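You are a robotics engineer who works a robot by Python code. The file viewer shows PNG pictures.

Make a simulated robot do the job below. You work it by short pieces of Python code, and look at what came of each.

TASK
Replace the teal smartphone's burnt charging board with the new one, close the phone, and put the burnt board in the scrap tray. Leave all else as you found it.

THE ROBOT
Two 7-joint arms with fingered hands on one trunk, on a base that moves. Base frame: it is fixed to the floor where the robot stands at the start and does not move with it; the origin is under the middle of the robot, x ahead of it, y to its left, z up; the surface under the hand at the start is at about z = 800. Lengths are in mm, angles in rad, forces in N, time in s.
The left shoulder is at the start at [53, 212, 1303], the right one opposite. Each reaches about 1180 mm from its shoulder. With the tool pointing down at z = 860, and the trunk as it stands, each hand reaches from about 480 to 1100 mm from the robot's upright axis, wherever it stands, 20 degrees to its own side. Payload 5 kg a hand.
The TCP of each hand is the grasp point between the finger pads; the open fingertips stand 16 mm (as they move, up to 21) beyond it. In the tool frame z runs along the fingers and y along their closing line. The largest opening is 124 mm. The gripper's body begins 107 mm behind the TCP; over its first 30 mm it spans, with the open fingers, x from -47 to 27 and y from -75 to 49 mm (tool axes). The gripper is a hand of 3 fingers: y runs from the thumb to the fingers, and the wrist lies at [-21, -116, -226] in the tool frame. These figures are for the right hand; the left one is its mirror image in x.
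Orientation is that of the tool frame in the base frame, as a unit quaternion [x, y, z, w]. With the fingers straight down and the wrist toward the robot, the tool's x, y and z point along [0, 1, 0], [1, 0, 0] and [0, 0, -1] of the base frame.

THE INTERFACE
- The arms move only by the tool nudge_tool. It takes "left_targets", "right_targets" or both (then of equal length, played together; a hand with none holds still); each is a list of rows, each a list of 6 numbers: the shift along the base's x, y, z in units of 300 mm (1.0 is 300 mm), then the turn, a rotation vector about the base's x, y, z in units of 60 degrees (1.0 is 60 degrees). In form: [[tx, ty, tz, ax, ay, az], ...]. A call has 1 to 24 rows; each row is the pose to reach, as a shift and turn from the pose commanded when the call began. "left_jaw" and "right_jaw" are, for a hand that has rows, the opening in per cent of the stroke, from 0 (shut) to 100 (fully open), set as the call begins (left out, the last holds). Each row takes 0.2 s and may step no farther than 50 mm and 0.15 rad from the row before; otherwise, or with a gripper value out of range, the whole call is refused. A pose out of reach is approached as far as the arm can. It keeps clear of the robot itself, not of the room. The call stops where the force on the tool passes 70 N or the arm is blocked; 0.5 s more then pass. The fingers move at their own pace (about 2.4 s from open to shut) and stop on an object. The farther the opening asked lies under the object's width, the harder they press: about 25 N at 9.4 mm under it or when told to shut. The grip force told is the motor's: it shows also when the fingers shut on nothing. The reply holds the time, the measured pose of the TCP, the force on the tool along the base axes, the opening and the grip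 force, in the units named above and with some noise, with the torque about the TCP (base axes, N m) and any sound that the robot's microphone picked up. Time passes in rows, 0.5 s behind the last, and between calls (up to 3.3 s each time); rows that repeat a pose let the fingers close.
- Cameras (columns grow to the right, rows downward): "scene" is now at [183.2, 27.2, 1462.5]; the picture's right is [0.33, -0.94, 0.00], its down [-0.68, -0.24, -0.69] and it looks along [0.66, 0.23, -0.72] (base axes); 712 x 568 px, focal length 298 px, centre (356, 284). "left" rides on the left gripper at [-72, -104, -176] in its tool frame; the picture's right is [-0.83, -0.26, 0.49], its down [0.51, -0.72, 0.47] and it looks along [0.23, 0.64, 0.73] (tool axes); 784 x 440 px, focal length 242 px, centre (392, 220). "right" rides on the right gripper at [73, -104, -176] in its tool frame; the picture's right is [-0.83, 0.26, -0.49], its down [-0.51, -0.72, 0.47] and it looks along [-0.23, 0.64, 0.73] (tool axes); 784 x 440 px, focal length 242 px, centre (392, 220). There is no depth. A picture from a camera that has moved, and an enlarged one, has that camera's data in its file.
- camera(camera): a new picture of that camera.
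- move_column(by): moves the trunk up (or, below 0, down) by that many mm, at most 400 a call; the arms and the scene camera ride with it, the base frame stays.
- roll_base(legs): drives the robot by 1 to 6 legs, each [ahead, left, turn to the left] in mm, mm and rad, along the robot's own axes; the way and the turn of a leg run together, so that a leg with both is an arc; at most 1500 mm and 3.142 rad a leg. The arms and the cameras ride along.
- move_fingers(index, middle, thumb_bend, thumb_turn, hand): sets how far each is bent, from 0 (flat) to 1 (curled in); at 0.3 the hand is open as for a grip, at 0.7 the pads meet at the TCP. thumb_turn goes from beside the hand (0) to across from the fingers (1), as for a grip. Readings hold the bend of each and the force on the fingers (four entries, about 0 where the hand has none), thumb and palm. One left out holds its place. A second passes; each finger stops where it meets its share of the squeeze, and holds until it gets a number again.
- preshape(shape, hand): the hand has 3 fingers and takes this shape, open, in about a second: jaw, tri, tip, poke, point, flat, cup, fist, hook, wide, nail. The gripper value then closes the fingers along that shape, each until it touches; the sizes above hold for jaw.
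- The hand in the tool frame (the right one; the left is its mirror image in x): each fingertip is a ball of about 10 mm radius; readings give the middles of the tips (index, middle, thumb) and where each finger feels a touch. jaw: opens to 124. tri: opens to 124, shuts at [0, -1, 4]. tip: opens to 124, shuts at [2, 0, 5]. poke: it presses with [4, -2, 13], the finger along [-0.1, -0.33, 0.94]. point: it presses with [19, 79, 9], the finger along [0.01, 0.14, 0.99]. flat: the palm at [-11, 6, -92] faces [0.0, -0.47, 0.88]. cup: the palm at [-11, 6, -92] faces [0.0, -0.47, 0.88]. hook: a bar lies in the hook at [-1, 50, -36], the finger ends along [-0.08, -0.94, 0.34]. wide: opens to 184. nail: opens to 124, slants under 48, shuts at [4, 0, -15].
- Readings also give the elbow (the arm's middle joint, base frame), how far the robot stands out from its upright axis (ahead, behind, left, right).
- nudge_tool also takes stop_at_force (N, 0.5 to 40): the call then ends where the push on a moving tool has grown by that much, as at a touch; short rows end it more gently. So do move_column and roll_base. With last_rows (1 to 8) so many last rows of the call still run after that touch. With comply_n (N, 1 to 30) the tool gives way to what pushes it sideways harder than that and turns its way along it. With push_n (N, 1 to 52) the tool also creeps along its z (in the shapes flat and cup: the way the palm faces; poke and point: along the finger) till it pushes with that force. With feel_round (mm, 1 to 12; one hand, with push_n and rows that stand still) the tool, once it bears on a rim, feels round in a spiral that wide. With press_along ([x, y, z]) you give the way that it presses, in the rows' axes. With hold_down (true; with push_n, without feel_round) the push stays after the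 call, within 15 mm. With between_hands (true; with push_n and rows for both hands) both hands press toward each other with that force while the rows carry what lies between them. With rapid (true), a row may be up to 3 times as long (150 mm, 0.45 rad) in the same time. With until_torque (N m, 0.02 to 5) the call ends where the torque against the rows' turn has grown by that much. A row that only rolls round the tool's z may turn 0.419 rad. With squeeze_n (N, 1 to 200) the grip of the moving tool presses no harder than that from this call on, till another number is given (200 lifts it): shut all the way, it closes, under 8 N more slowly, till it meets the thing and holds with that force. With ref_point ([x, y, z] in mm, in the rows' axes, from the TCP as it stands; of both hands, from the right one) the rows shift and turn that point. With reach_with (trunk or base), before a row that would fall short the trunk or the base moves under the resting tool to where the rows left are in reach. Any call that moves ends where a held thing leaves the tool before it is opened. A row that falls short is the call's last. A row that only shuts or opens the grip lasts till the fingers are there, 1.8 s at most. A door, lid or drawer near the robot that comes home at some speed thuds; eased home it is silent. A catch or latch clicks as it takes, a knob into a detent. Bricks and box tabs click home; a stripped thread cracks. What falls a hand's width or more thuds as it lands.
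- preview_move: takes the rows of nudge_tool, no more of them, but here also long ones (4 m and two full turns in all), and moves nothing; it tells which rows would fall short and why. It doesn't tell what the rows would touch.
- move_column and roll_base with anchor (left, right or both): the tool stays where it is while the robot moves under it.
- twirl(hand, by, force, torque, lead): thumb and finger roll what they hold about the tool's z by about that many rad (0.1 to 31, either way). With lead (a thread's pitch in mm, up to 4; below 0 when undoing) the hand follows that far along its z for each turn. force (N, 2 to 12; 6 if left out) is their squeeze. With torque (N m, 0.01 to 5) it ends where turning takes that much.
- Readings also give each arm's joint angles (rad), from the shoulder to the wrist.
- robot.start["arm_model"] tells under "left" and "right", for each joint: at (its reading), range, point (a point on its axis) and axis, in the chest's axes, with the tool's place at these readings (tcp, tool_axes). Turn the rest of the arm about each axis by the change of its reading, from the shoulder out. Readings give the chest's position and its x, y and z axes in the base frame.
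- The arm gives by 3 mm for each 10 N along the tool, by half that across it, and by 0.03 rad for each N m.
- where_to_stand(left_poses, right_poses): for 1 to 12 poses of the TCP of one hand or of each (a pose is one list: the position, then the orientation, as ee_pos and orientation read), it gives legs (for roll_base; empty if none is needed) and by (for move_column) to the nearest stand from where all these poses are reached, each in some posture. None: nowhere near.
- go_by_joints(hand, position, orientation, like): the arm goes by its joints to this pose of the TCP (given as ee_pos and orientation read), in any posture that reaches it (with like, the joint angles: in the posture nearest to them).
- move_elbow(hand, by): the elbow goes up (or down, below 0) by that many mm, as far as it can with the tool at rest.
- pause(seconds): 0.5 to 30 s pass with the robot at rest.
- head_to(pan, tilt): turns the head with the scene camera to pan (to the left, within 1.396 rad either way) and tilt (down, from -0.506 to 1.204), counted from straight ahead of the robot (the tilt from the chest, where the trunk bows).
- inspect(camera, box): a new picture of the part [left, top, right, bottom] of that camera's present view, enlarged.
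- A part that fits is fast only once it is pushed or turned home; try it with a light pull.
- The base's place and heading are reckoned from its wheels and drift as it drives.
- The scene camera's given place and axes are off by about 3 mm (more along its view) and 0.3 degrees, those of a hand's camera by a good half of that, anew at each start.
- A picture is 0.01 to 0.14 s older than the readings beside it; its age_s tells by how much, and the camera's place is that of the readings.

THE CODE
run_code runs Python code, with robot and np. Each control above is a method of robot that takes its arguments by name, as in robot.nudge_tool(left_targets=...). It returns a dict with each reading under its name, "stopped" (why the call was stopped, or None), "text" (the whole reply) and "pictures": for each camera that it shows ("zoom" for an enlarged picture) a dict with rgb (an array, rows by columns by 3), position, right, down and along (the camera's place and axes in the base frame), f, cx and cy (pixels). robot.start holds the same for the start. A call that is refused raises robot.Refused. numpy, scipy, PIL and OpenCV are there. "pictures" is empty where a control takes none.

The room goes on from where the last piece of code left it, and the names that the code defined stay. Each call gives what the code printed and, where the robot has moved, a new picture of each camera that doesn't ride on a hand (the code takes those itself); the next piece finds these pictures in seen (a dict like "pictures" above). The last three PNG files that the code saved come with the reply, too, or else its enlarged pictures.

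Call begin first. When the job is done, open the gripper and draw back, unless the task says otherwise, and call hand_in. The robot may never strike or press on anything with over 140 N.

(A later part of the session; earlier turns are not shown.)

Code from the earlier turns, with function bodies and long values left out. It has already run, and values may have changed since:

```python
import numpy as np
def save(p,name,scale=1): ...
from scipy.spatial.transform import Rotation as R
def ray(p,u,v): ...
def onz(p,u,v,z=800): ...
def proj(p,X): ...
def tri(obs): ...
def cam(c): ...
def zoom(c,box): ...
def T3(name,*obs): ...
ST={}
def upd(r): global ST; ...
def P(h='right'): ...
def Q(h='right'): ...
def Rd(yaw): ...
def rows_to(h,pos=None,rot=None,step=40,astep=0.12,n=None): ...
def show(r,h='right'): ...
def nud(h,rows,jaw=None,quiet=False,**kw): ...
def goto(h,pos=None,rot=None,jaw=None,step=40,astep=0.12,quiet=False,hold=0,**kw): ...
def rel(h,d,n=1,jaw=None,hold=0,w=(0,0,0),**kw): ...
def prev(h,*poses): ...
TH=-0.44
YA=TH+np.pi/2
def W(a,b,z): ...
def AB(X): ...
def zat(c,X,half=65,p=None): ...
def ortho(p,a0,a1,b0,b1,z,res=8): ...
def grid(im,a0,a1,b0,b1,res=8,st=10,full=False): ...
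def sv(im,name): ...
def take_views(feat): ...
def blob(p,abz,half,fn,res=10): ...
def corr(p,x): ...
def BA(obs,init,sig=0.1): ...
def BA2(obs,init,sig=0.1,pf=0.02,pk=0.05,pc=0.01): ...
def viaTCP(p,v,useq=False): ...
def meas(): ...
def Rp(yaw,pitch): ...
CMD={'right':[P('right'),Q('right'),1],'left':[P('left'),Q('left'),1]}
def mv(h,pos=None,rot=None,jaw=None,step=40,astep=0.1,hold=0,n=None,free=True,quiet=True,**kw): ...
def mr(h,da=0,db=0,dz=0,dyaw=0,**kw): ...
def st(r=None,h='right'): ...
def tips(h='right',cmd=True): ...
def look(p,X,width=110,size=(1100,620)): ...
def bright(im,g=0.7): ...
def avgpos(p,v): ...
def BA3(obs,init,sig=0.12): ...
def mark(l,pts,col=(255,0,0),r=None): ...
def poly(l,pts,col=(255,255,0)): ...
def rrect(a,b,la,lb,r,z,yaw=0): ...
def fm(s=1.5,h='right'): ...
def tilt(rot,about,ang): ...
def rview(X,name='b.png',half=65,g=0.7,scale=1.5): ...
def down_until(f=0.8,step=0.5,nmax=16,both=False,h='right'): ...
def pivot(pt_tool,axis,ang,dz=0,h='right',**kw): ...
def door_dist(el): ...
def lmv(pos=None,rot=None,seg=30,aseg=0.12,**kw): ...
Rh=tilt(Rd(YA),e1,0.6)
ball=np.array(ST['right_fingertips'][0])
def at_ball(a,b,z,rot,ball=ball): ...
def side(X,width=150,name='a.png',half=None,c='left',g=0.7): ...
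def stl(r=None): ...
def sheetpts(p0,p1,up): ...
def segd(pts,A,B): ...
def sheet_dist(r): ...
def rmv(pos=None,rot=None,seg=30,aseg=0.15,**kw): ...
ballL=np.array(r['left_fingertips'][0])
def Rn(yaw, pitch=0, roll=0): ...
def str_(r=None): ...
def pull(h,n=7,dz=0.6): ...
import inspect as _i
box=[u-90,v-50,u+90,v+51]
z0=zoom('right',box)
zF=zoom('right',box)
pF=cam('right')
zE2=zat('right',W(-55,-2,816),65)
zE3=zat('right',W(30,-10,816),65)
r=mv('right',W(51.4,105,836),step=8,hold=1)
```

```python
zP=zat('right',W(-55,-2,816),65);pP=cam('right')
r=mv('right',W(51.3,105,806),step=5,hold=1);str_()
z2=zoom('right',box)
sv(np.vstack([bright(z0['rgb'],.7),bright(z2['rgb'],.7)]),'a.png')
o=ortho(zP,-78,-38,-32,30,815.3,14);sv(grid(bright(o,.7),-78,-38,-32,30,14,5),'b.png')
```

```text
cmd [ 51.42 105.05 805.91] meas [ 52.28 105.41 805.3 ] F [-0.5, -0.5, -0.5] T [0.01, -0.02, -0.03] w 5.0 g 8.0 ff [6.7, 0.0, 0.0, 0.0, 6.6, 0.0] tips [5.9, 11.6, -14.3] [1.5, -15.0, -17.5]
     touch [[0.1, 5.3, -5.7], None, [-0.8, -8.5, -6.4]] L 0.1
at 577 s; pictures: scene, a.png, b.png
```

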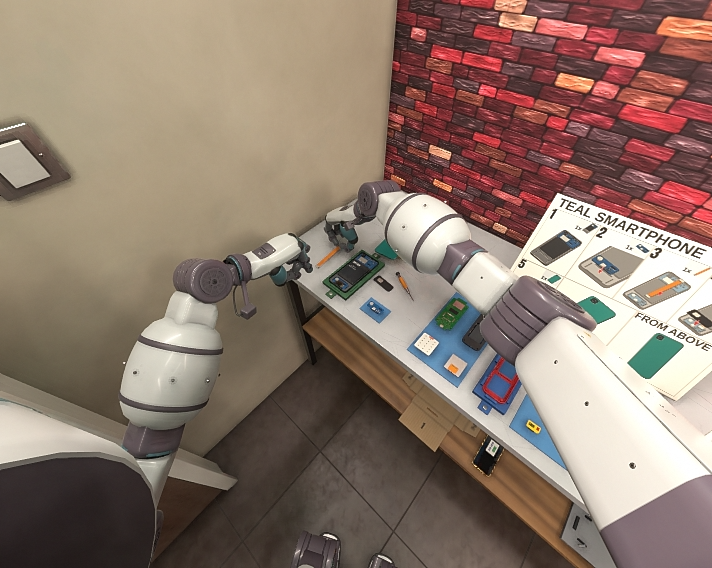

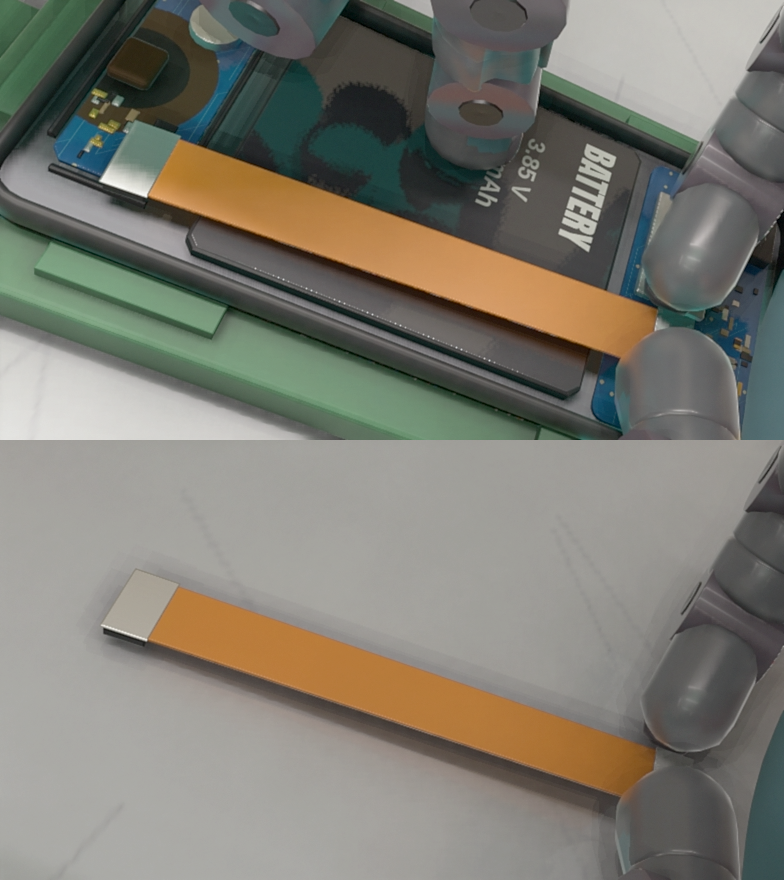

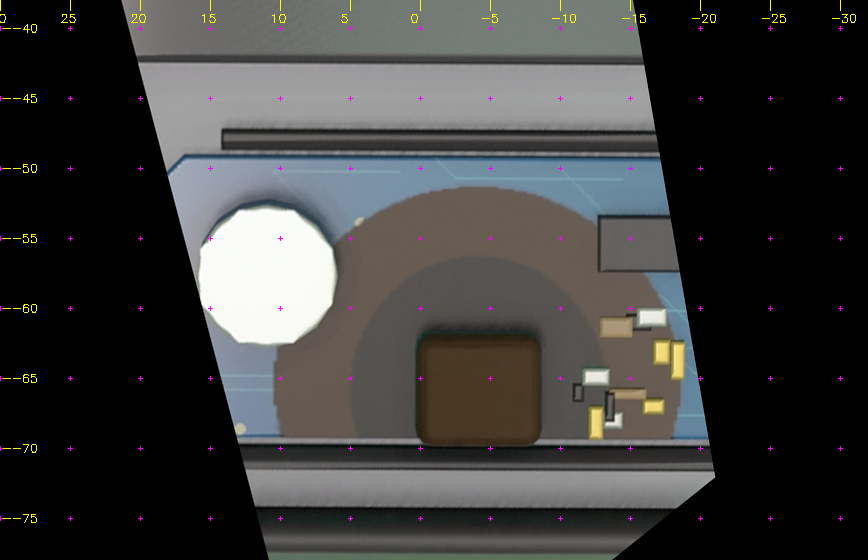

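```python
mr('right',dz=-5,hold=1,free=False);str_()
for i in range(8):
    r=mr('right',dz=-0.8,hold=2,free=False);str_()
    if r['right_mean force'][2]>0.9 or r['stopped']: break
z3=zoom('right',box)
sv(np.vstack([bright(z2['rgb'],.7),bright(z3['rgb'],.7)]),'a.png')
```

```text
cmd [ 51.42 105.05 800.91] meas [ 51.05 104.5  801.9 ] F [0.6, 0.3, -0.5] T [0.03, 0.01, 0.01] w 5.0 g 8.0 ff [6.9, 0.1, 0.0, 0.0, 6.6, 0.0] tips [5.9, 11.6, -14.3] [1.5, -15.0, -17.5]
     touch [[0.3, 5.3, -5.5], None, [-1.4, -7.9, -5.5]] L 0.1
cmd [ 51.42 105.05 800.11] meas [ 51.92 105.24 798.9 ] F [0.05, -0.07, -0.15] T [-0.02, 0.06, 0.02] w 5.0 g 8.0 ff [7.2, 0.0, 0.0, 0.0, 6.5, 0.0] tips [5.9, 11.6, -14.3] [1.5, -15.0, -17.5]
     touch [[0.3, 5.6, -6.3], None, [-0.5, -8.2, -5.8]] L 0.0
cmd [ 51.42 105.05 799.31] meas [ 51.15 104.99 799.4 ] F [0.29, -0.12, 0.07] T [-0.01, -0.01, -0.05] w 5.5 g 8.4 ff [8.8, 0.1, 0.0, 0.1, 7.6, 0.0] tips [5.4, 12.1, -14.2] [3.1, -16.6, -16.4]
     touch [[0.3, 3.7, -6.0], None, [-0.7, -7.9, -6.5]] L 0.0
cmd [ 51.42 105.05 798.51] meas [ 52.22 104.61 796.7 ] F [0.3, 0.59, 0.12] T [-0.02, 0.0, 0.05] w 5.4 g 7.6 ff [9.5, 0.1, 0.0, 0.0, 7.5, 0.0] tips [5.4, 12.1, -14.2] [3.4, -16.0, -15.7]
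     touch [[0.1, 4.0, -6.1], None, [-0.9, -8.3, -6.0]] L 0.0
cmd [ 51.42 105.05 797.71] meas [ 50.69 104.33 796.4 ] F [0.21, 0.19, 0.01] T [0.01, 0.03, -0.02] w 5.4 g 7.5 ff [9.9, 0.0, 0.0, 0.0, 7.5, 0.0] tips [5.4, 12.1, -14.2] [3.4, -16.0, -15.7]
     touch [[0.2, 4.1, -6.2], None, [-0.6, -8.4, -5.5]] L 0.0
cmd [ 51.42 105.05 796.91] meas [ 50.65 104.42 796.  ] F [0.33, -0.02, 1.79] T [-0.03, 0.02, -0.01] w 5.5 g 7.4 ff [9.9, 0.1, 0.0, 0.0, 9.0, 0.1] tips [5.4, 12.1, -14.2] [3.4, -16.0, -15.7]
     touch [[0.3, 4.3, -5.8], None, [-0.5, -7.8, -6.0]] L 0.0
at 581 s; pictures: scene, a.png
```

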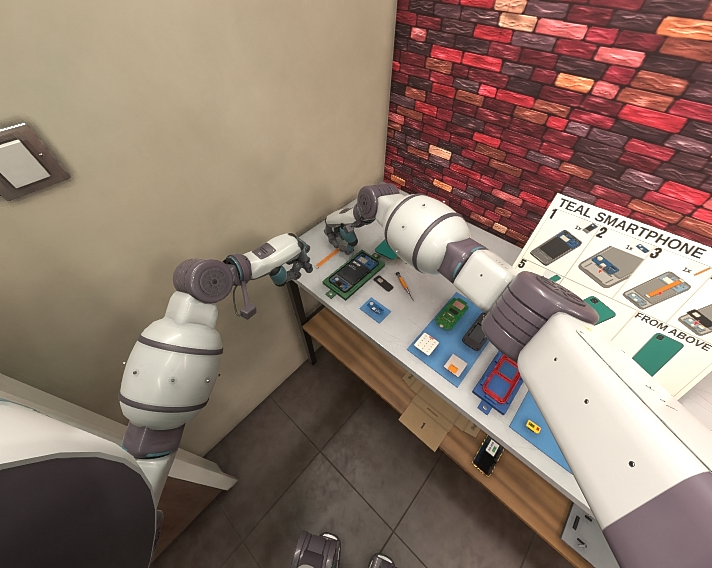

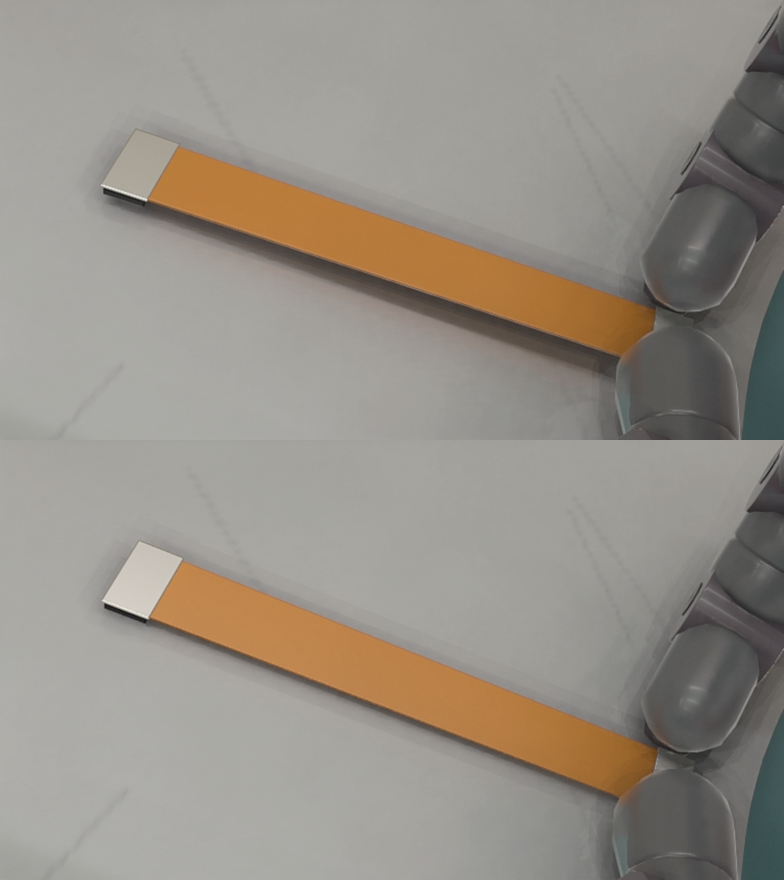

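```python
flex_park=[CMD['right'][0].copy(),CMD['right'][1]]
r=mv('right',jaw=11,hold=5,free=False);str_()
z4=zoom('right',box)
r=mr('right',dz=4,hold=1,free=False);str_()
z5=zoom('right',box)
sv(np.vstack([bright(z4['rgb'],.7),bright(z5['rgb'],.7)]),'a.png')
```

```text
cmd [ 51.42 105.05 796.91] meas [ 51.5  104.71 796.9 ] F [-0.05, 0.03, 0.35] T [0.0, -0.03, 0.03] w 13.5 g 0.0 ff [0.0, 0.0, 0.1, 0.0, 0.1, 0.0] tips [5.4, 16.2, -14.1] [2.7, -18.3, -15.9]
     touch None L 0.0
cmd [ 51.42 105.05 800.91] meas [ 51.5  104.71 801.5 ] F [-0.5, 1.1, 0.0] T [0.0, -0.01, 0.0] w 13.5 g 0.0 ff [0.0, 0.0, 0.0, 0.0, 0.0, 0.1] tips [5.4, 16.2, -14.1] [2.7, -18.3, -15.9]
     touch None L 0.0
at 584 s; pictures: scene, a.png
```

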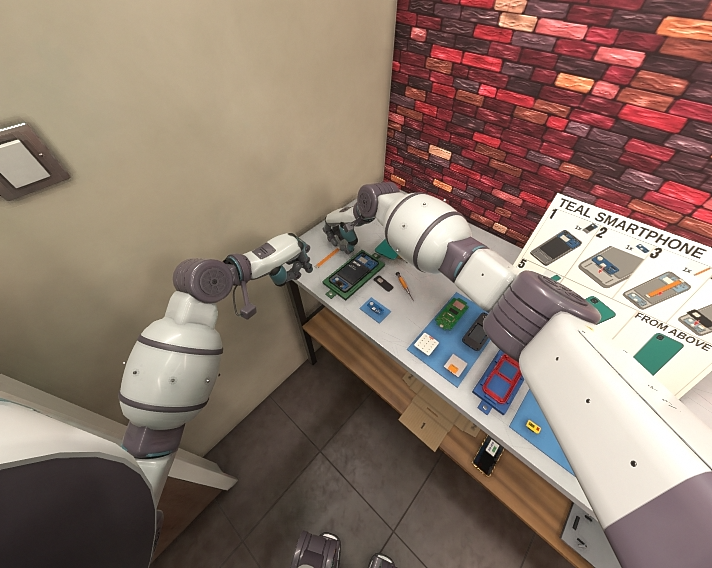

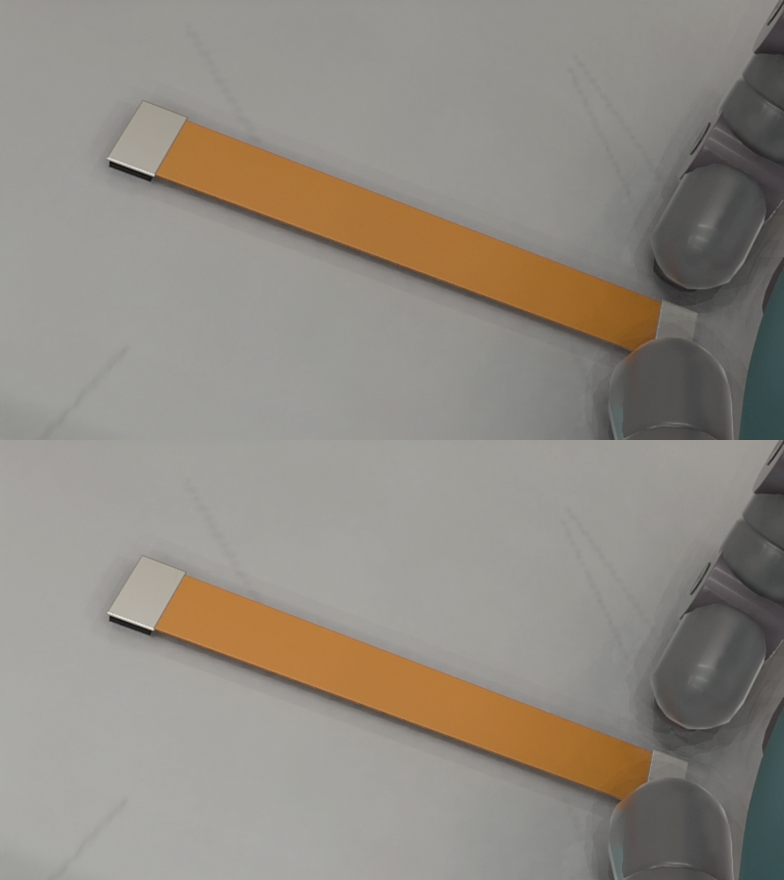

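```python
r=mv('right',W(51.4,105,860),step=15)
zG=zat('right',W(0,105,803),90)
r=mv('right',W(40,20,870),step=25,hold=1)
zH=zat('right',W(-58,-2,816),65)
o=ortho(zH,-78,-38,-36,32,815.3,14);sv(grid(bright(o,.7),-78,-38,-36,32,14,5),'b.png')
sv(bright(zH['rgb'],.7),'a.png')
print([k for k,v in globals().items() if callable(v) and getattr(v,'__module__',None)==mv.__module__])
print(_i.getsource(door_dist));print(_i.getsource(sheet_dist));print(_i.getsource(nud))
print(robot.start['arm_model']['left'])
```

```text
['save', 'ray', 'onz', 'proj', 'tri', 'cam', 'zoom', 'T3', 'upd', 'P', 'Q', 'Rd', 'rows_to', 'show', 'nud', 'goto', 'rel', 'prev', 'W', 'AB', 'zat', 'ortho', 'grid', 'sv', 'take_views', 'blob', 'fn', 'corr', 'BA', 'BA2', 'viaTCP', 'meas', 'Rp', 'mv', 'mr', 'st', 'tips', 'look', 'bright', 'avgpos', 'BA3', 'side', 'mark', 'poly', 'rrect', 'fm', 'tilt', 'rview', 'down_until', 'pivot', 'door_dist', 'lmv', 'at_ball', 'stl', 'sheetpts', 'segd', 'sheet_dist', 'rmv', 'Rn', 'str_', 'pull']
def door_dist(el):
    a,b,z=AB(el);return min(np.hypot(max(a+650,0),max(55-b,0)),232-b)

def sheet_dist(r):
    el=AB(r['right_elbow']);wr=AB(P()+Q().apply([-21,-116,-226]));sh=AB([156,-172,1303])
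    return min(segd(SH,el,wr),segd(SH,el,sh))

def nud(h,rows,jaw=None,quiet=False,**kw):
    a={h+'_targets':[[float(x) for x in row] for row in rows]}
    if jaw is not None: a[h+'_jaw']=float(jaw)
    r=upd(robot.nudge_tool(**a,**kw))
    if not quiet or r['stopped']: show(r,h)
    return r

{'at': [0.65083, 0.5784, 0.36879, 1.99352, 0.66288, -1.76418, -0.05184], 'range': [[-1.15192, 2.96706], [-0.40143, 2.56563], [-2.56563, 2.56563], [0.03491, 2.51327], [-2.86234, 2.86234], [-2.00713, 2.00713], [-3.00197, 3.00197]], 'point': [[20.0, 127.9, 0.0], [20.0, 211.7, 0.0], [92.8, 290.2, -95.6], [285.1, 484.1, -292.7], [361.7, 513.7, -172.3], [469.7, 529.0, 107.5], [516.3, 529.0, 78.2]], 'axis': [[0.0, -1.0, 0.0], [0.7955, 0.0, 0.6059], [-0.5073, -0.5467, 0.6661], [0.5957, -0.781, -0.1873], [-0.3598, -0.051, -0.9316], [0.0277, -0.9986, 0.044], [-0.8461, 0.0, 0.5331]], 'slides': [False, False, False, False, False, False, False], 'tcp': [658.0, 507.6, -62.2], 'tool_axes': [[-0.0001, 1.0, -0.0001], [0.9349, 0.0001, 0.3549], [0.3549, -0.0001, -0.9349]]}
at 587 s; pictures: scene, b.png, a.png
```

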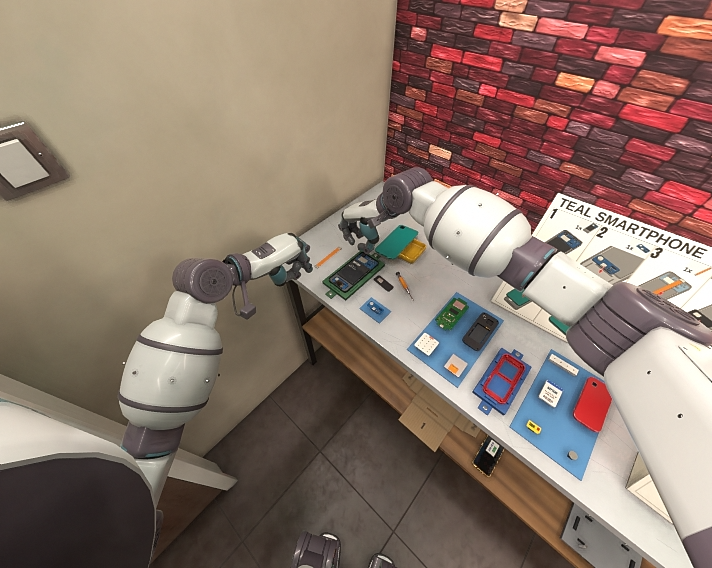

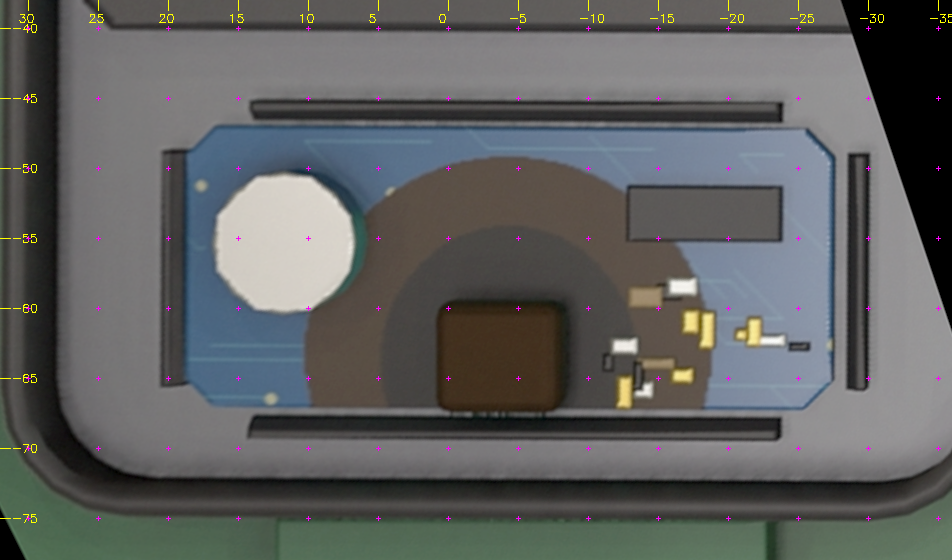

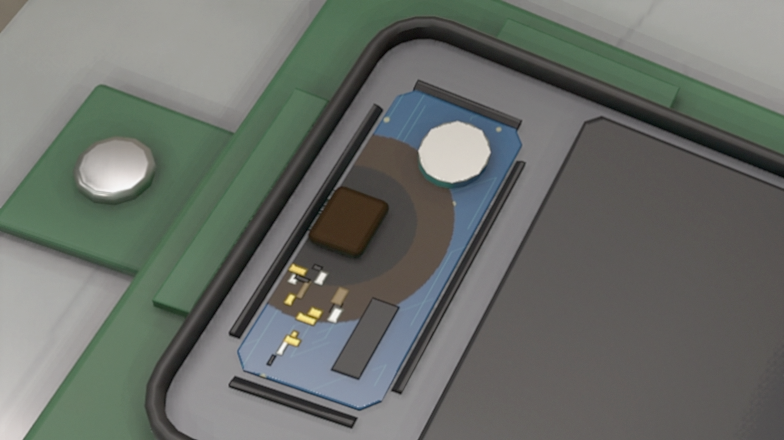

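```python
from scipy.optimize import least_squares
def FK(h,q):
    m=robot.start['arm_model'][h];Rt=R.identity();t=np.zeros(3);pts=[]
    for i in range(7):
        p=np.array(m['point'][i]);ax=np.array(m['axis'][i]);ax=ax/np.linalg.norm(ax)
        pts.append(Rt.apply(p)+t)
        Ri=R.from_rotvec(ax*(q[i]-m['at'][i]))
        t=Rt.apply(p-Ri.apply(p))+t;Rt=Rt*Ri
    tcp=Rt.apply(m['tcp'])+t;rot=Rt*R.from_matrix(np.array(m['tool_axes']).T)
    C=R.from_matrix(np.array(ST['chest axes']).T);c=np.array(ST['chest position'])
    return C.apply(tcp)+c,C*rot,[C.apply(p)+c for p in pts]
q=ST['left_joint angles'];p_,r_,pts=FK('left',q);print(p_,P('left'),(r_*Q('left').inv()).as_rotvec(),pts[3],ST['left_elbow'])
def IK(h,pos,rot,q0,j3=None):
    m=robot.start['arm_model'][h];lo,hi=np.array(m['range']).T
    def f(q):
        p,r,pts=FK(h,q);e=list(p-pos)+list(200*(r*rot.inv()).as_rotvec())
        e+= [100*(q[2]-j3)] if j3 is not None else []
        return np.array(e+list(0.3*(q-q0)))
    s=least_squares(f,np.clip(q0,lo+.01,hi-.01),bounds=(lo,hi));return s.x,np.abs(s.fun[:6]).max()
YL=TH-np.pi/2
RbL=Rn(YL+0.12,0,-0.08)
q0=np.array(q)
for j3 in [-0.6,-0.3,0,0.3,0.6,0.9,1.2]:
    s,e=IK('left',W(-60,-4,812),RbL,q0,j3);pts=FK('left',s)[2];print(j3,s.round(2),round(e,1),AB(pts[3]).round(),AB(pts[5]).round())
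```

```text
[717.07 326.03 906.2 ] [716.7 326.1 904.8] [-0. -0. -0.] [129.05 412.23 852.44] [128.5, 412.9, 852.5]
-0.6 [ 1.    0.6  -0.6   1.44  1.46 -1.7  -1.37] 0.0 [-474.   74.  994.] [ -35.  116. 1035.]
-0.3 [ 0.9   0.41 -0.3   1.44  1.21 -1.92 -1.42] 0.0 [-454.    6.  941.] [ -35.  116. 1035.]
0 [ 0.85  0.3  -0.12  1.46  1.05 -2.01 -1.48] 5.2 [-441.  -40.  915.] [ -45.  118. 1033.]
0.3 [ 0.82  0.25 -0.03  1.49  0.98 -2.01 -1.52] 13.6 [-443.  -63.  902.] [ -60.  121. 1029.]
0.6 [ 0.79  0.19  0.05  1.52  0.91 -2.01 -1.56] 22.0 [-441.  -88.  891.] [ -75.  123. 1024.]
0.9 [ 0.77  0.12  0.15  1.54  0.83 -2.01 -1.61] 31.0 [-435. -117.  882.] [ -89.  123. 1017.]
1.2 [ 0.76  0.01  0.27  1.57  0.67 -2.01 -1.71] 43.4 [-417. -163.  876.] [-102.  118. 1009.]
at 587 s; pictures: none, as the robot has not moved
```

```python
r=rmv(W(35,-30,880),Rd(YA))
r=upd(robot.preshape(shape='poke',hand='right'));print(r['right_fingertips'],ball,ballL)
r=rmv(at_ball(28,-2,850,Rh),Rh);str_()
print(r['right_joint angles'])
save(cam('right'),'c.png')
```

```text
R elbow [   4.21 -582.27 1101.8 ] sheet 162
[[4.1, 6.1, 4.8], [-13.4, -4.4, -50.8], [17.7, 0.0, -43.3]] [4.2 0.3 3.1] [-5.5  1.1  3.3]
R elbow [ -46.03 -654.44 1010.7 ] sheet 113
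cmd [ 32.22  -4.02 852.43] meas [ 32.51  -4.26 852.9 ] F [0.5, 0.3, 0.1] T [-0.01, 0.0, -0.04] w 0.1 g 0.0 ff [0.0, 0.0, 0.0, 0.0, 0.0, 0.0] tips [5.1, 0.6, 4.7] [8.8, -4.4, -50.2]
     touch None L 0.0
[1.199, 0.428, -1.211, 1.503, 1.435, -0.33, -0.548]
at 595 s; pictures: scene, c.png
```

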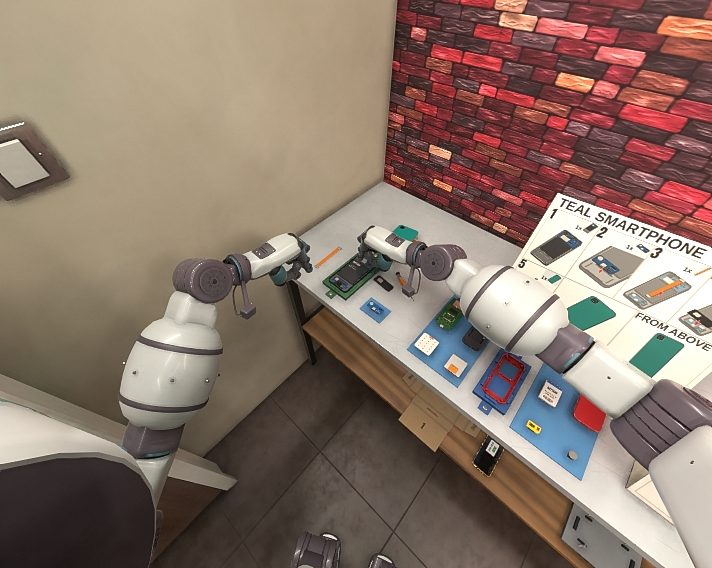

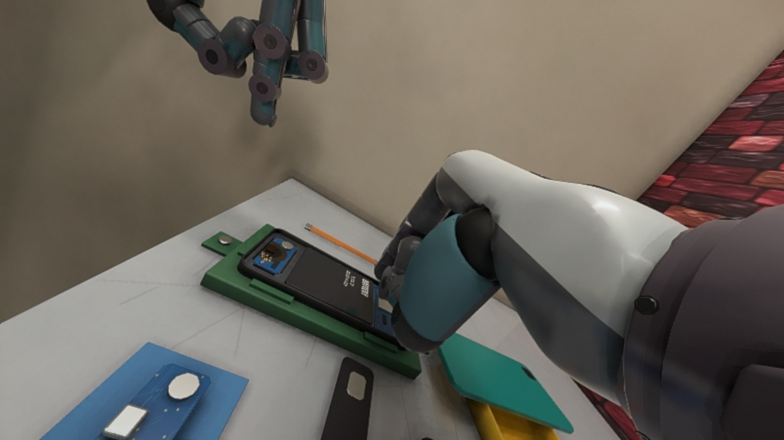

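```python
r=lmv(W(-85,0,900),Rd(TH))
r=upd(robot.preshape(shape='nail',hand='left'))
r=mv('left',jaw=8,hold=12,free=False);stl()
r=lmv(W(-75,0,890),Rd(TH-0.75));print(r['left_joint angles'])
r=lmv(W(-65,-3,880),RbL);print(r['left_joint angles']);stl()
save(cam('left'),'b.png');save(cam('right'),'c.png')
```

```text
tuck 139 -> [-578.88 -138.9   841.  ]
elbow [-528.46 -110.3   856.6 ] 205
cmd [-84.97  -0.04 899.93] meas [-84.     0.24 900.4 ] F [-0.01, -0.02, 0.03] T [-0.03, 0.01, -0.03] w 10.4 g 0.0 ff [0.1, 0.1, 0.1, 0.0, 0.0, 0.0] tips [-5.6, 15.6, -14.9] [-2.8, -15.8, -16.6]
     touch None R 0.0
elbow [-515.09  -21.99  900.2 ] 155
[0.721, 0.398, -0.052, 1.827, 1.023, -1.74, -0.81]
elbow [-470.35   86.05 1007.6 ] 146
[1.035, 0.618, -0.553, 1.527, 1.499, -1.78, -1.274]
cmd [-64.92  -2.94 879.9 ] meas [-63.93  -2.25 878.7 ] F [0.2, -0.1, 0.4] T [0.0, 0.01, 0.01] w 10.4 g 0.0 ff [0.1, 0.0, 0.0, 0.0, 0.1, 0.0] tips [-5.6, 15.6, -14.9] [-2.8, -15.8, -16.6]
     touch None R 0.1
at 618 s; pictures: scene, b.png, c.png
```

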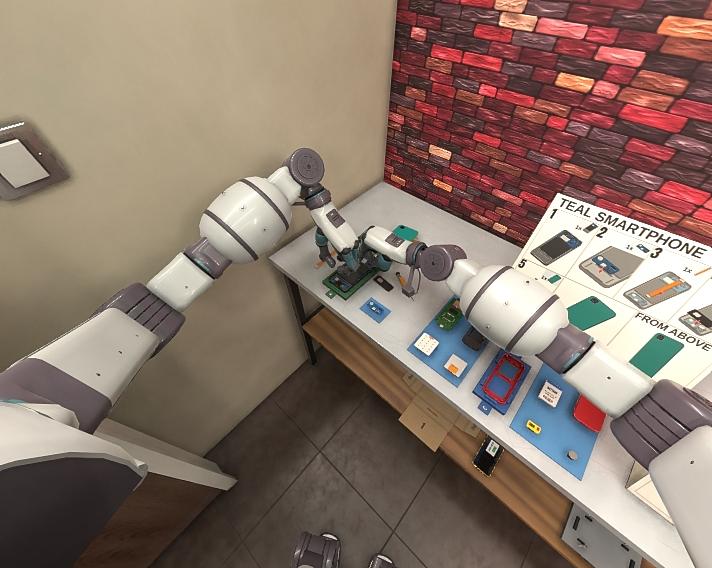

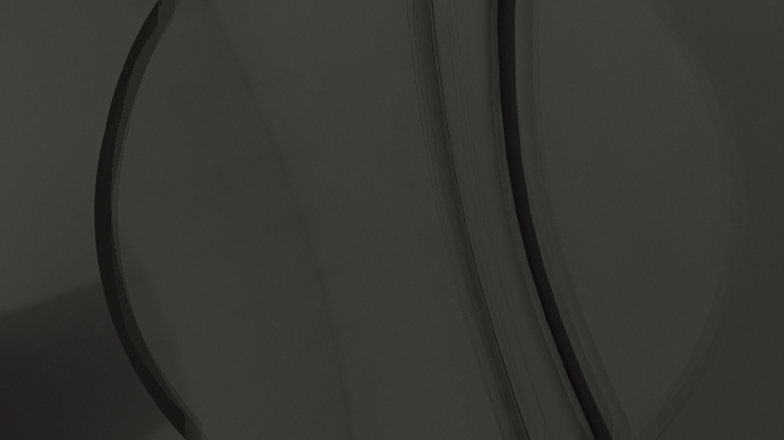

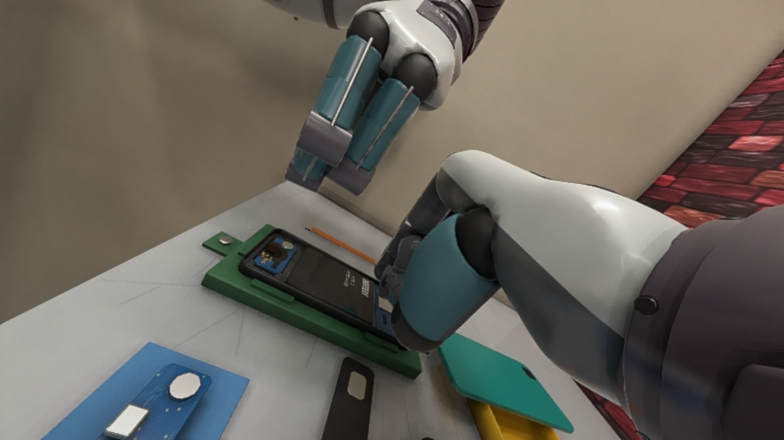

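```python
q0=np.array(ST['left_joint angles'])
def camclear(pos,rot,pts):
    c=pos+rot.apply([-72,-104,-176]);u=pts[3]-pts[5];u/=np.linalg.norm(u);s=(c-pts[5])@u
    return round(s),round(np.linalg.norm(c-pts[5]-s*u))
print('now',camclear(P('left'),Q('left'),FK('left',q0)[2]))
for roll in [-0.08,0.1]:
  for j3 in [-0.3,-0.6,-0.9,-1.2,-1.5,-1.8]:
    rot=Rn(YL+0.12,0,roll);s,e=IK('left',W(-60,-4,812),rot,q0,j3);pts=FK('left',s)[2];print(roll,j3,s.round(2),round(e,1),AB(pts[3]).round(),AB(pts[5]).round(),camclear(W(-60,-4,812),rot,pts))
print(AB(pts[1]))
```

```text
now (103, 27)
-0.08 -0.3 [ 0.9   0.41 -0.3   1.44  1.21 -1.92 -1.42] 0.0 [-454.    6.  941.] [ -35.  116. 1035.] (104, 20)
-0.08 -0.6 [ 1.    0.6  -0.6   1.44  1.46 -1.7  -1.36] 0.0 [-474.   74.  994.] [ -35.  116. 1035.] (100, 36)
-0.08 -0.9 [ 1.15  0.72 -0.9   1.44  1.65 -1.52 -1.36] 0.0 [-477.  120. 1053.] [ -35.  116. 1035.] (93, 52)
-0.08 -1.2 [ 1.32  0.8  -1.2   1.44  1.83 -1.36 -1.39] 0.0 [-470.  149. 1109.] [ -35.  116. 1035.] (85, 64)
-0.08 -1.5 [ 1.51  0.83 -1.5   1.44  1.99 -1.23 -1.44] 0.0 [-456.  166. 1163.] [ -35.  116. 1035.] (76, 75)
-0.08 -1.8 [ 1.7   0.82 -1.8   1.44  2.17 -1.1  -1.51] 0.0 [-436.  172. 1215.] [ -35.  116. 1035.] (66, 83)
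0.1 -0.3 [ 0.83  0.48 -0.3   1.56  1.25 -1.76 -1.48] 0.0 [-496.   19.  935.] [ -75.  111. 1039.] (100, 36)
0.1 -0.6 [ 0.94  0.68 -0.6   1.56  1.47 -1.53 -1.44] 0.0 [-516.   90.  997.] [ -75.  111. 1039.] (92, 53)
0.1 -0.9 [ 1.1   0.81 -0.9   1.56  1.65 -1.34 -1.43] 0.0 [-517.  135. 1059.] [ -75.  111. 1039.] (82, 68)
0.1 -1.2 [ 1.29  0.88 -1.2   1.56  1.81 -1.19 -1.46] 0.0 [-508.  163. 1116.] [ -75.  111. 1039.] (71, 79)
0.1 -1.5 [ 1.49  0.91 -1.5   1.56  1.96 -1.05 -1.51] 0.0 [-493.  178. 1168.] [ -75.  111. 1039.] (61, 87)
0.1 -1.8 [ 1.7   0.9  -1.8   1.56  2.13 -0.93 -1.58] 0.0 [-472.  185. 1220.] [ -75.  111. 1039.] (49, 94)
[-606.46 -267.69 1303.61]
at 618 s; pictures: none, as the robot has not moved
```

```python
RbL2=Rn(YA+0.08,0,-0.08)
q1=np.array([0.6,0.2,0.0,1.6,0.3,-1.8,1.0])
for j3 in [-0.9,-0.6,-0.3,0,0.3,0.6]:
    s,e=IK('left',W(-68,-4,812),RbL2,q1,j3);pts=FK('left',s)[2];print(j3,s.round(2),round(e,1),AB(pts[3]).round(),AB(pts[5]).round(),camclear(W(-68,-4,812),RbL2,pts))
pr=FK('right',np.array(ST['right_joint angles']))[2];print([AB(p).round() for p in pr])
```

```text
-0.9 [ 0.94  0.61 -0.9   1.9   0.2  -2.01  1.97] 0.0 [-495.   64.  975.] [ -98. -123. 1035.] (-72, 78)
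-0.6 [ 0.74  0.43 -0.6   1.91 -0.11 -2.01  1.67] 1.4 [-511.  -23.  902.] [-100. -122. 1034.] (-75, 78)
-0.3 [ 0.6   0.14 -0.3   1.9  -0.47 -1.92  1.31] 0.0 [-499. -156.  850.] [ -98. -123. 1035.] (-71, 80)
0 [ 0.54 -0.24 -0.    1.9  -0.81 -1.68  0.98] 0.0 [-451. -318.  852.] [ -98. -123. 1035.] (-68, 82)
0.3 [ 0.56 -0.4   0.15  1.9  -0.91 -1.54  0.85] 3.4 [-417. -379.  877.] [ -99. -115. 1036.] (-61, 87)
0.6 [ 0.58 -0.4   0.19  1.9  -0.88 -1.55  0.82] 9.9 [-410. -375.  879.] [-101. -100. 1039.] (-51, 96)
[array([-461., -575., 1304.]), array([-426., -650., 1304.]), array([-312., -663., 1216.]), array([ -45., -656., 1012.]), array([   7., -522.,  985.]), array([  56., -226.,  973.]), array([  55., -174.,  955.])]
at 618 s; pictures: none, as the robot has not moved
```

```python
r=lmv(W(-100,-3,890),Rd(TH-0.7));print(r['left_joint angles'])
r=lmv(W(-105,-10,890),Rd(TH+0.3));print(r['left_joint angles'])
r=lmv(W(-85,-10,880),RbL2);print(r['left_joint angles']);stl()
save(cam('left'),'b.png');save(cam('right'),'c.png')
```

```text
tuck 140 -> [-501.37   64.6   973.9 ]
tuck 134 -> [-503.93   35.76  947.9 ]
tuck 123 -> [-514.08   20.7   930.8 ]
tuck 116 -> [-520.27    1.21  916.2 ]
tuck 116 -> [-510.94  -37.39  891.5 ]
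tuck 140 -> [-490.91  -98.26  868.6 ]
elbow [-490.91  -98.26  868.6 ] 221
[0.674, 0.211, 0.131, 1.909, 0.843, -1.902, -0.888]
elbow [-559.53 -128.57  845.1 ] 205
[0.506, 0.22, 0.002, 2.171, 0.279, -1.651, 0.017]
elbow [-475.17 -189.21  854.5 ] 300
[0.62, 0.054, -0.227, 2.021, -0.578, -2.014, 1.133]
cmd [-84.96  -9.96 880.  ] meas [-84.5  -9.5 880. ] F [-0.4, -0.8, -0.6] T [0.02, 0.03, 0.0] w 10.4 g 0.1 ff [0.0, 0.0, 0.0, 0.0, 0.0, 0.1] tips [-5.6, 15.6, -14.9] [-2.8, -15.8, -16.6]
     touch None R 0.1
at 647 s; pictures: scene, b.png, c.png
```

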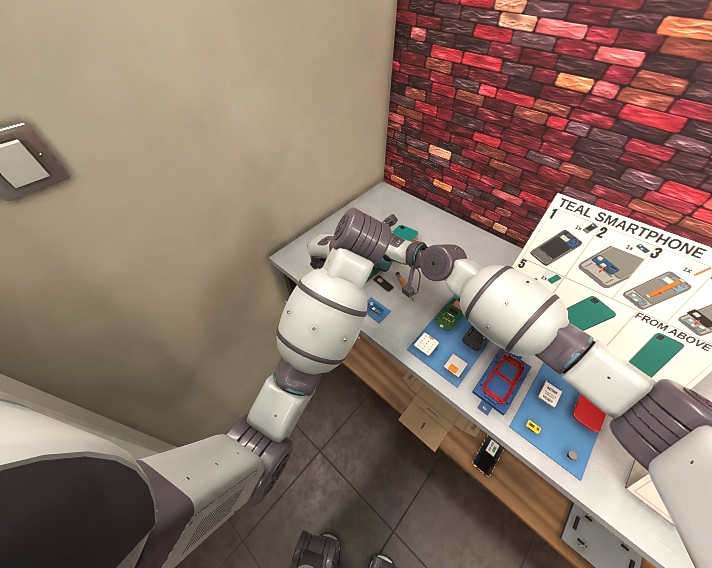

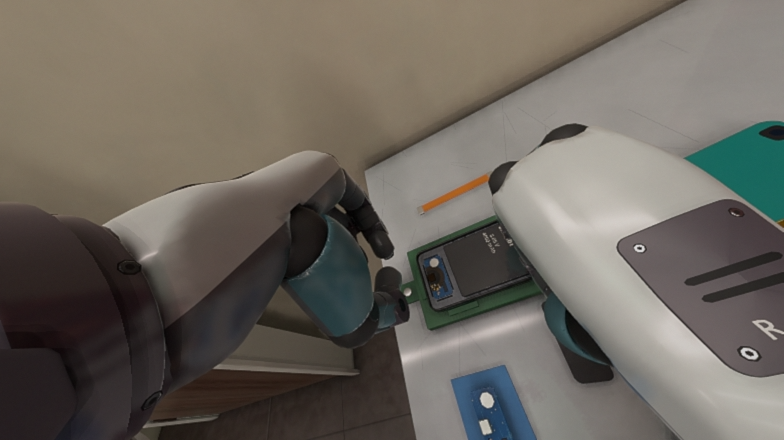

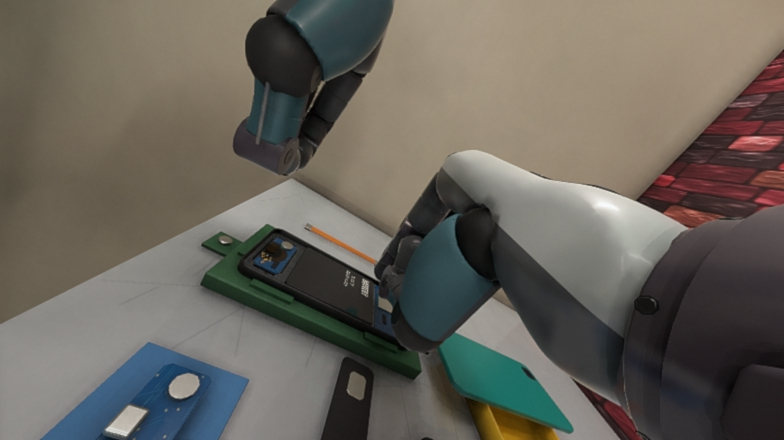

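```python
def press(h='right',f=5.5,step=1.0,nmax=14):
    o='left' if h=='right' else 'right'
    for i in range(nmax):
        r=mr(h,dz=-step,hold=1,free=False);ff=r[h+'_finger forces']
        if r['stopped']: CMD[o]=[P(o),Q(o),0];break
        if ff[0]>f: break
    (str_ if h=='right' else stl)();return r
r=mv('right',at_ball(28,-2,833,Rh),Rh,step=8)
r=press('right',4.5)
r=lmv(W(-70,-4,850),RbL2);r=lmv(W(-70,-4,826),RbL2,seg=15);stl();print(r['left_joint angles'])
def lview(X,name='a.png',half=65,g=0.7,scale=1.5):
    z=zat('left',X,half)
    if name: save(dict(rgb=bright(z['rgb'],g)),name,scale)
    return z
zz=lview(W(-62,-4,820))
o=ortho(zz,-78,-38,-36,32,815.3,14);sv(grid(bright(o,.7),-78,-38,-36,32,14,5),'b.png')
rview(W(-62,-4,820),'c.png')
```

```text
cmd [ 32.17  -3.97 825.31] meas [ 32.67  -5.07 829.1 ] F [0.1, 0.1, 5.5] T [0.05, 0.03, -0.02] w 0.1 g 0.0 ff [5.4, 0.1, 0.2, 0.0, 0.0, 0.1] tips [4.3, 0.6, 4.3] [9.2, -3.8, -49.8]
     touch [[4.0, -3.2, 9.9], None, None] L 0.1
elbow [-474.25 -192.32  849.7 ] 303
elbow [-487.6  -196.84  846.2 ] 300
cmd [-70.11  -4.08 826.06] meas [-71.38  -4.98 826.8 ] F [-0.2, 0.5, -0.1] T [-0.01, 0.01, 0.02] w 10.4 g 0.0 ff [0.0, 0.1, 0.0, 0.0, 0.1, 0.0] tips [-5.6, 15.6, -14.9] [-2.8, -15.8, -16.6]
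     touch None R 5.6
[0.586, 0.04, -0.218, 1.923, -0.572, -1.897, 1.194]
at 657 s; pictures: scene, a.png, b.png, c.png
```

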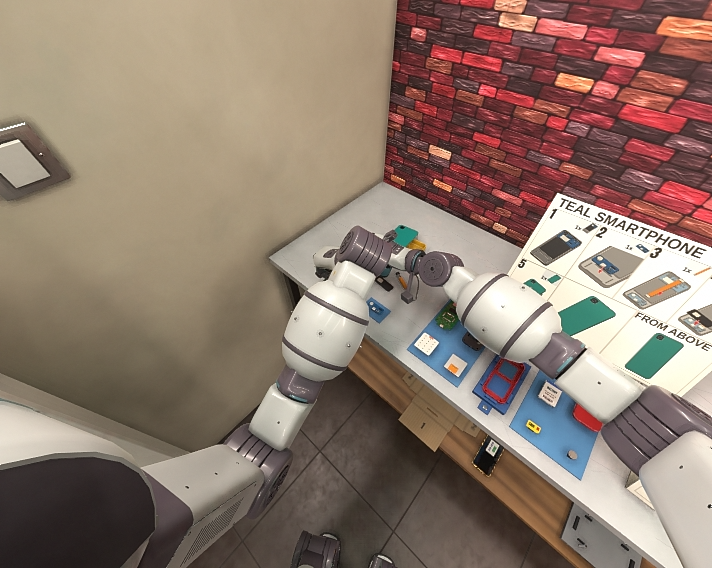

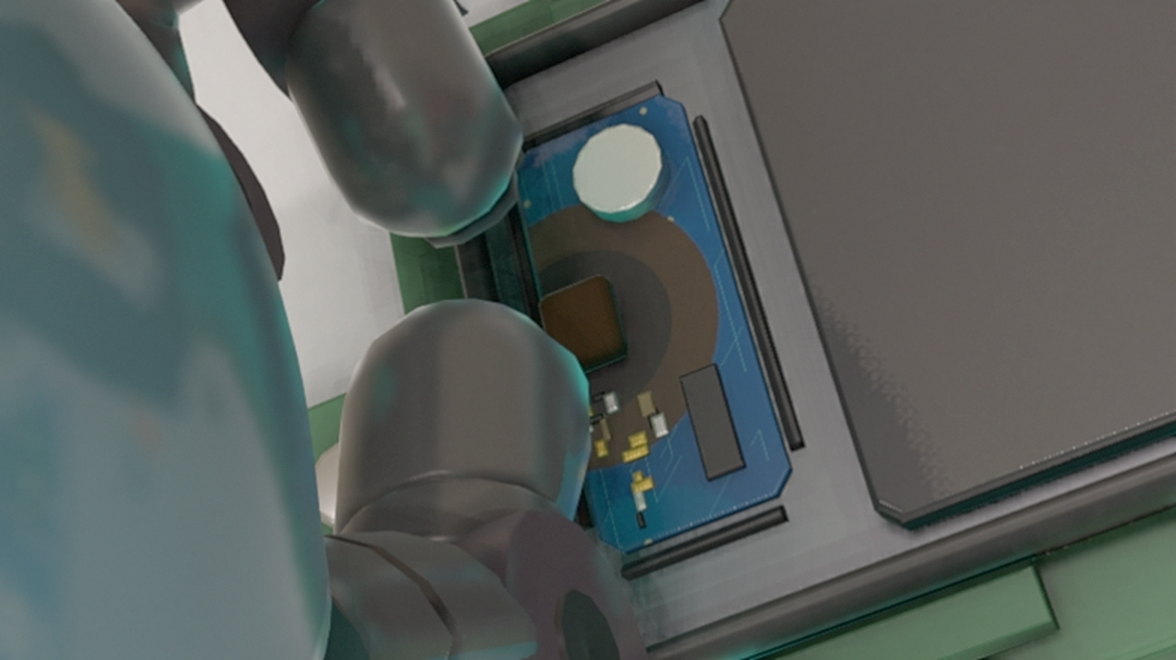

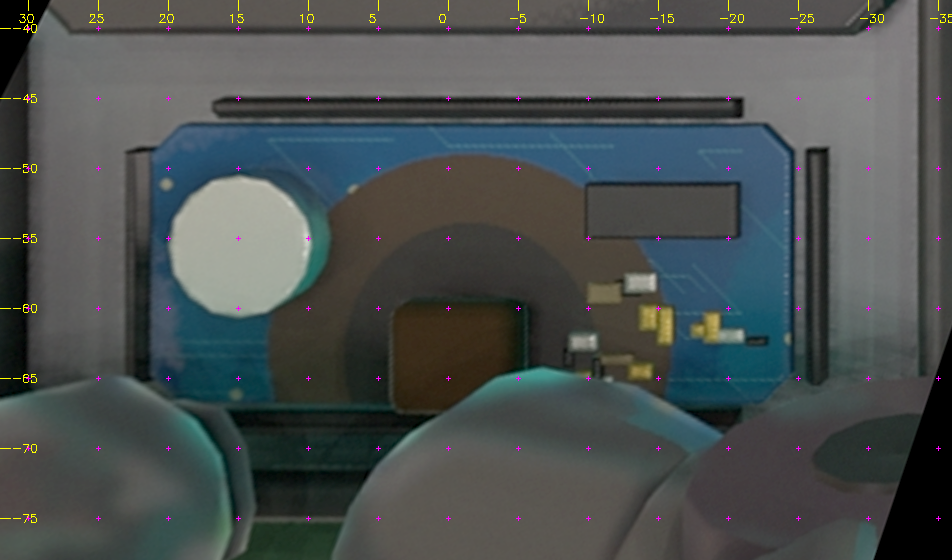

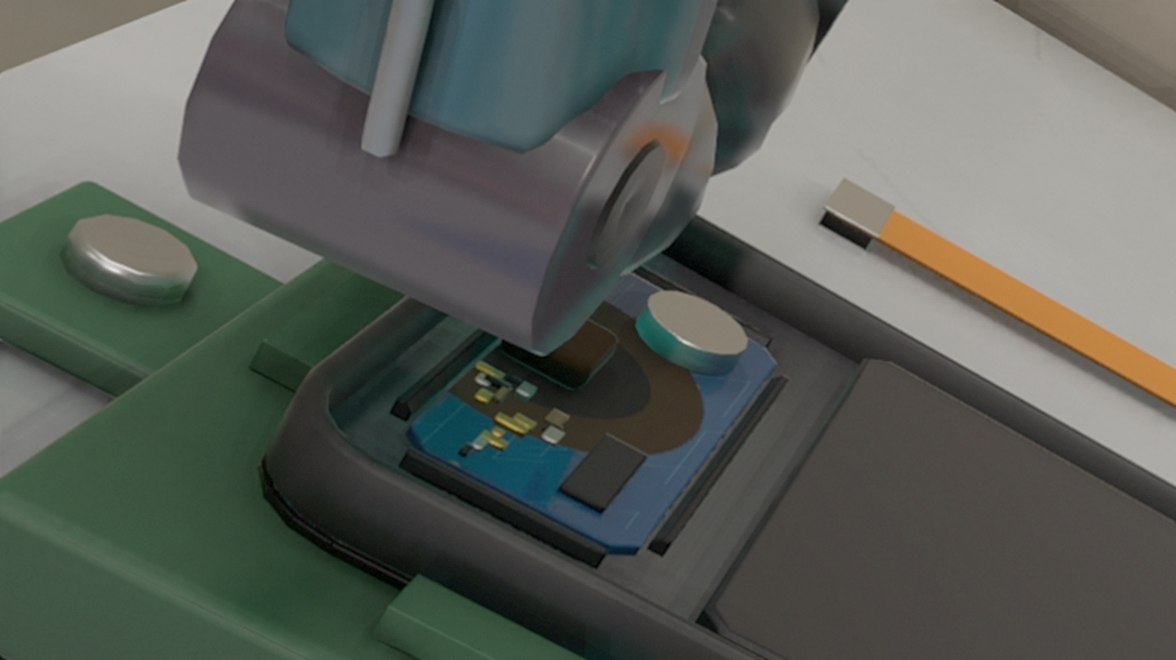

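```python
r=mv('left',W(-67.5,-1.5,816),jaw=6.5,step=4,hold=3);stl()
zz=lview(W(-62,-4,820))
print([AB(t).round(1) for t in tips('left')])
o=ortho(zz,-78,-38,-36,32,815.3,14);sv(grid(bright(o,.7),-78,-38,-36,32,14,5),'b.png')
rview(W(-62,-4,820),'c.png')
```

```text
cmd [-67.6   -1.51 816.02] meas [-68.75  -1.64 816.2 ] F [-0.08, 0.09, 0.16] T [-0.03, -0.01, 0.01] w 7.9 g 0.1 ff [0.0, 0.0, 0.0, 0.0, 0.0, 0.0] tips [-6.8, 13.6, -14.6] [-3.1, -15.0, -17.0]
     touch None R 5.2
[array([-63.1,  12.5, 831.1]), array([-64.7, -16.3, 833.2])]
at 659 s; pictures: scene, a.png, b.png, c.png
```

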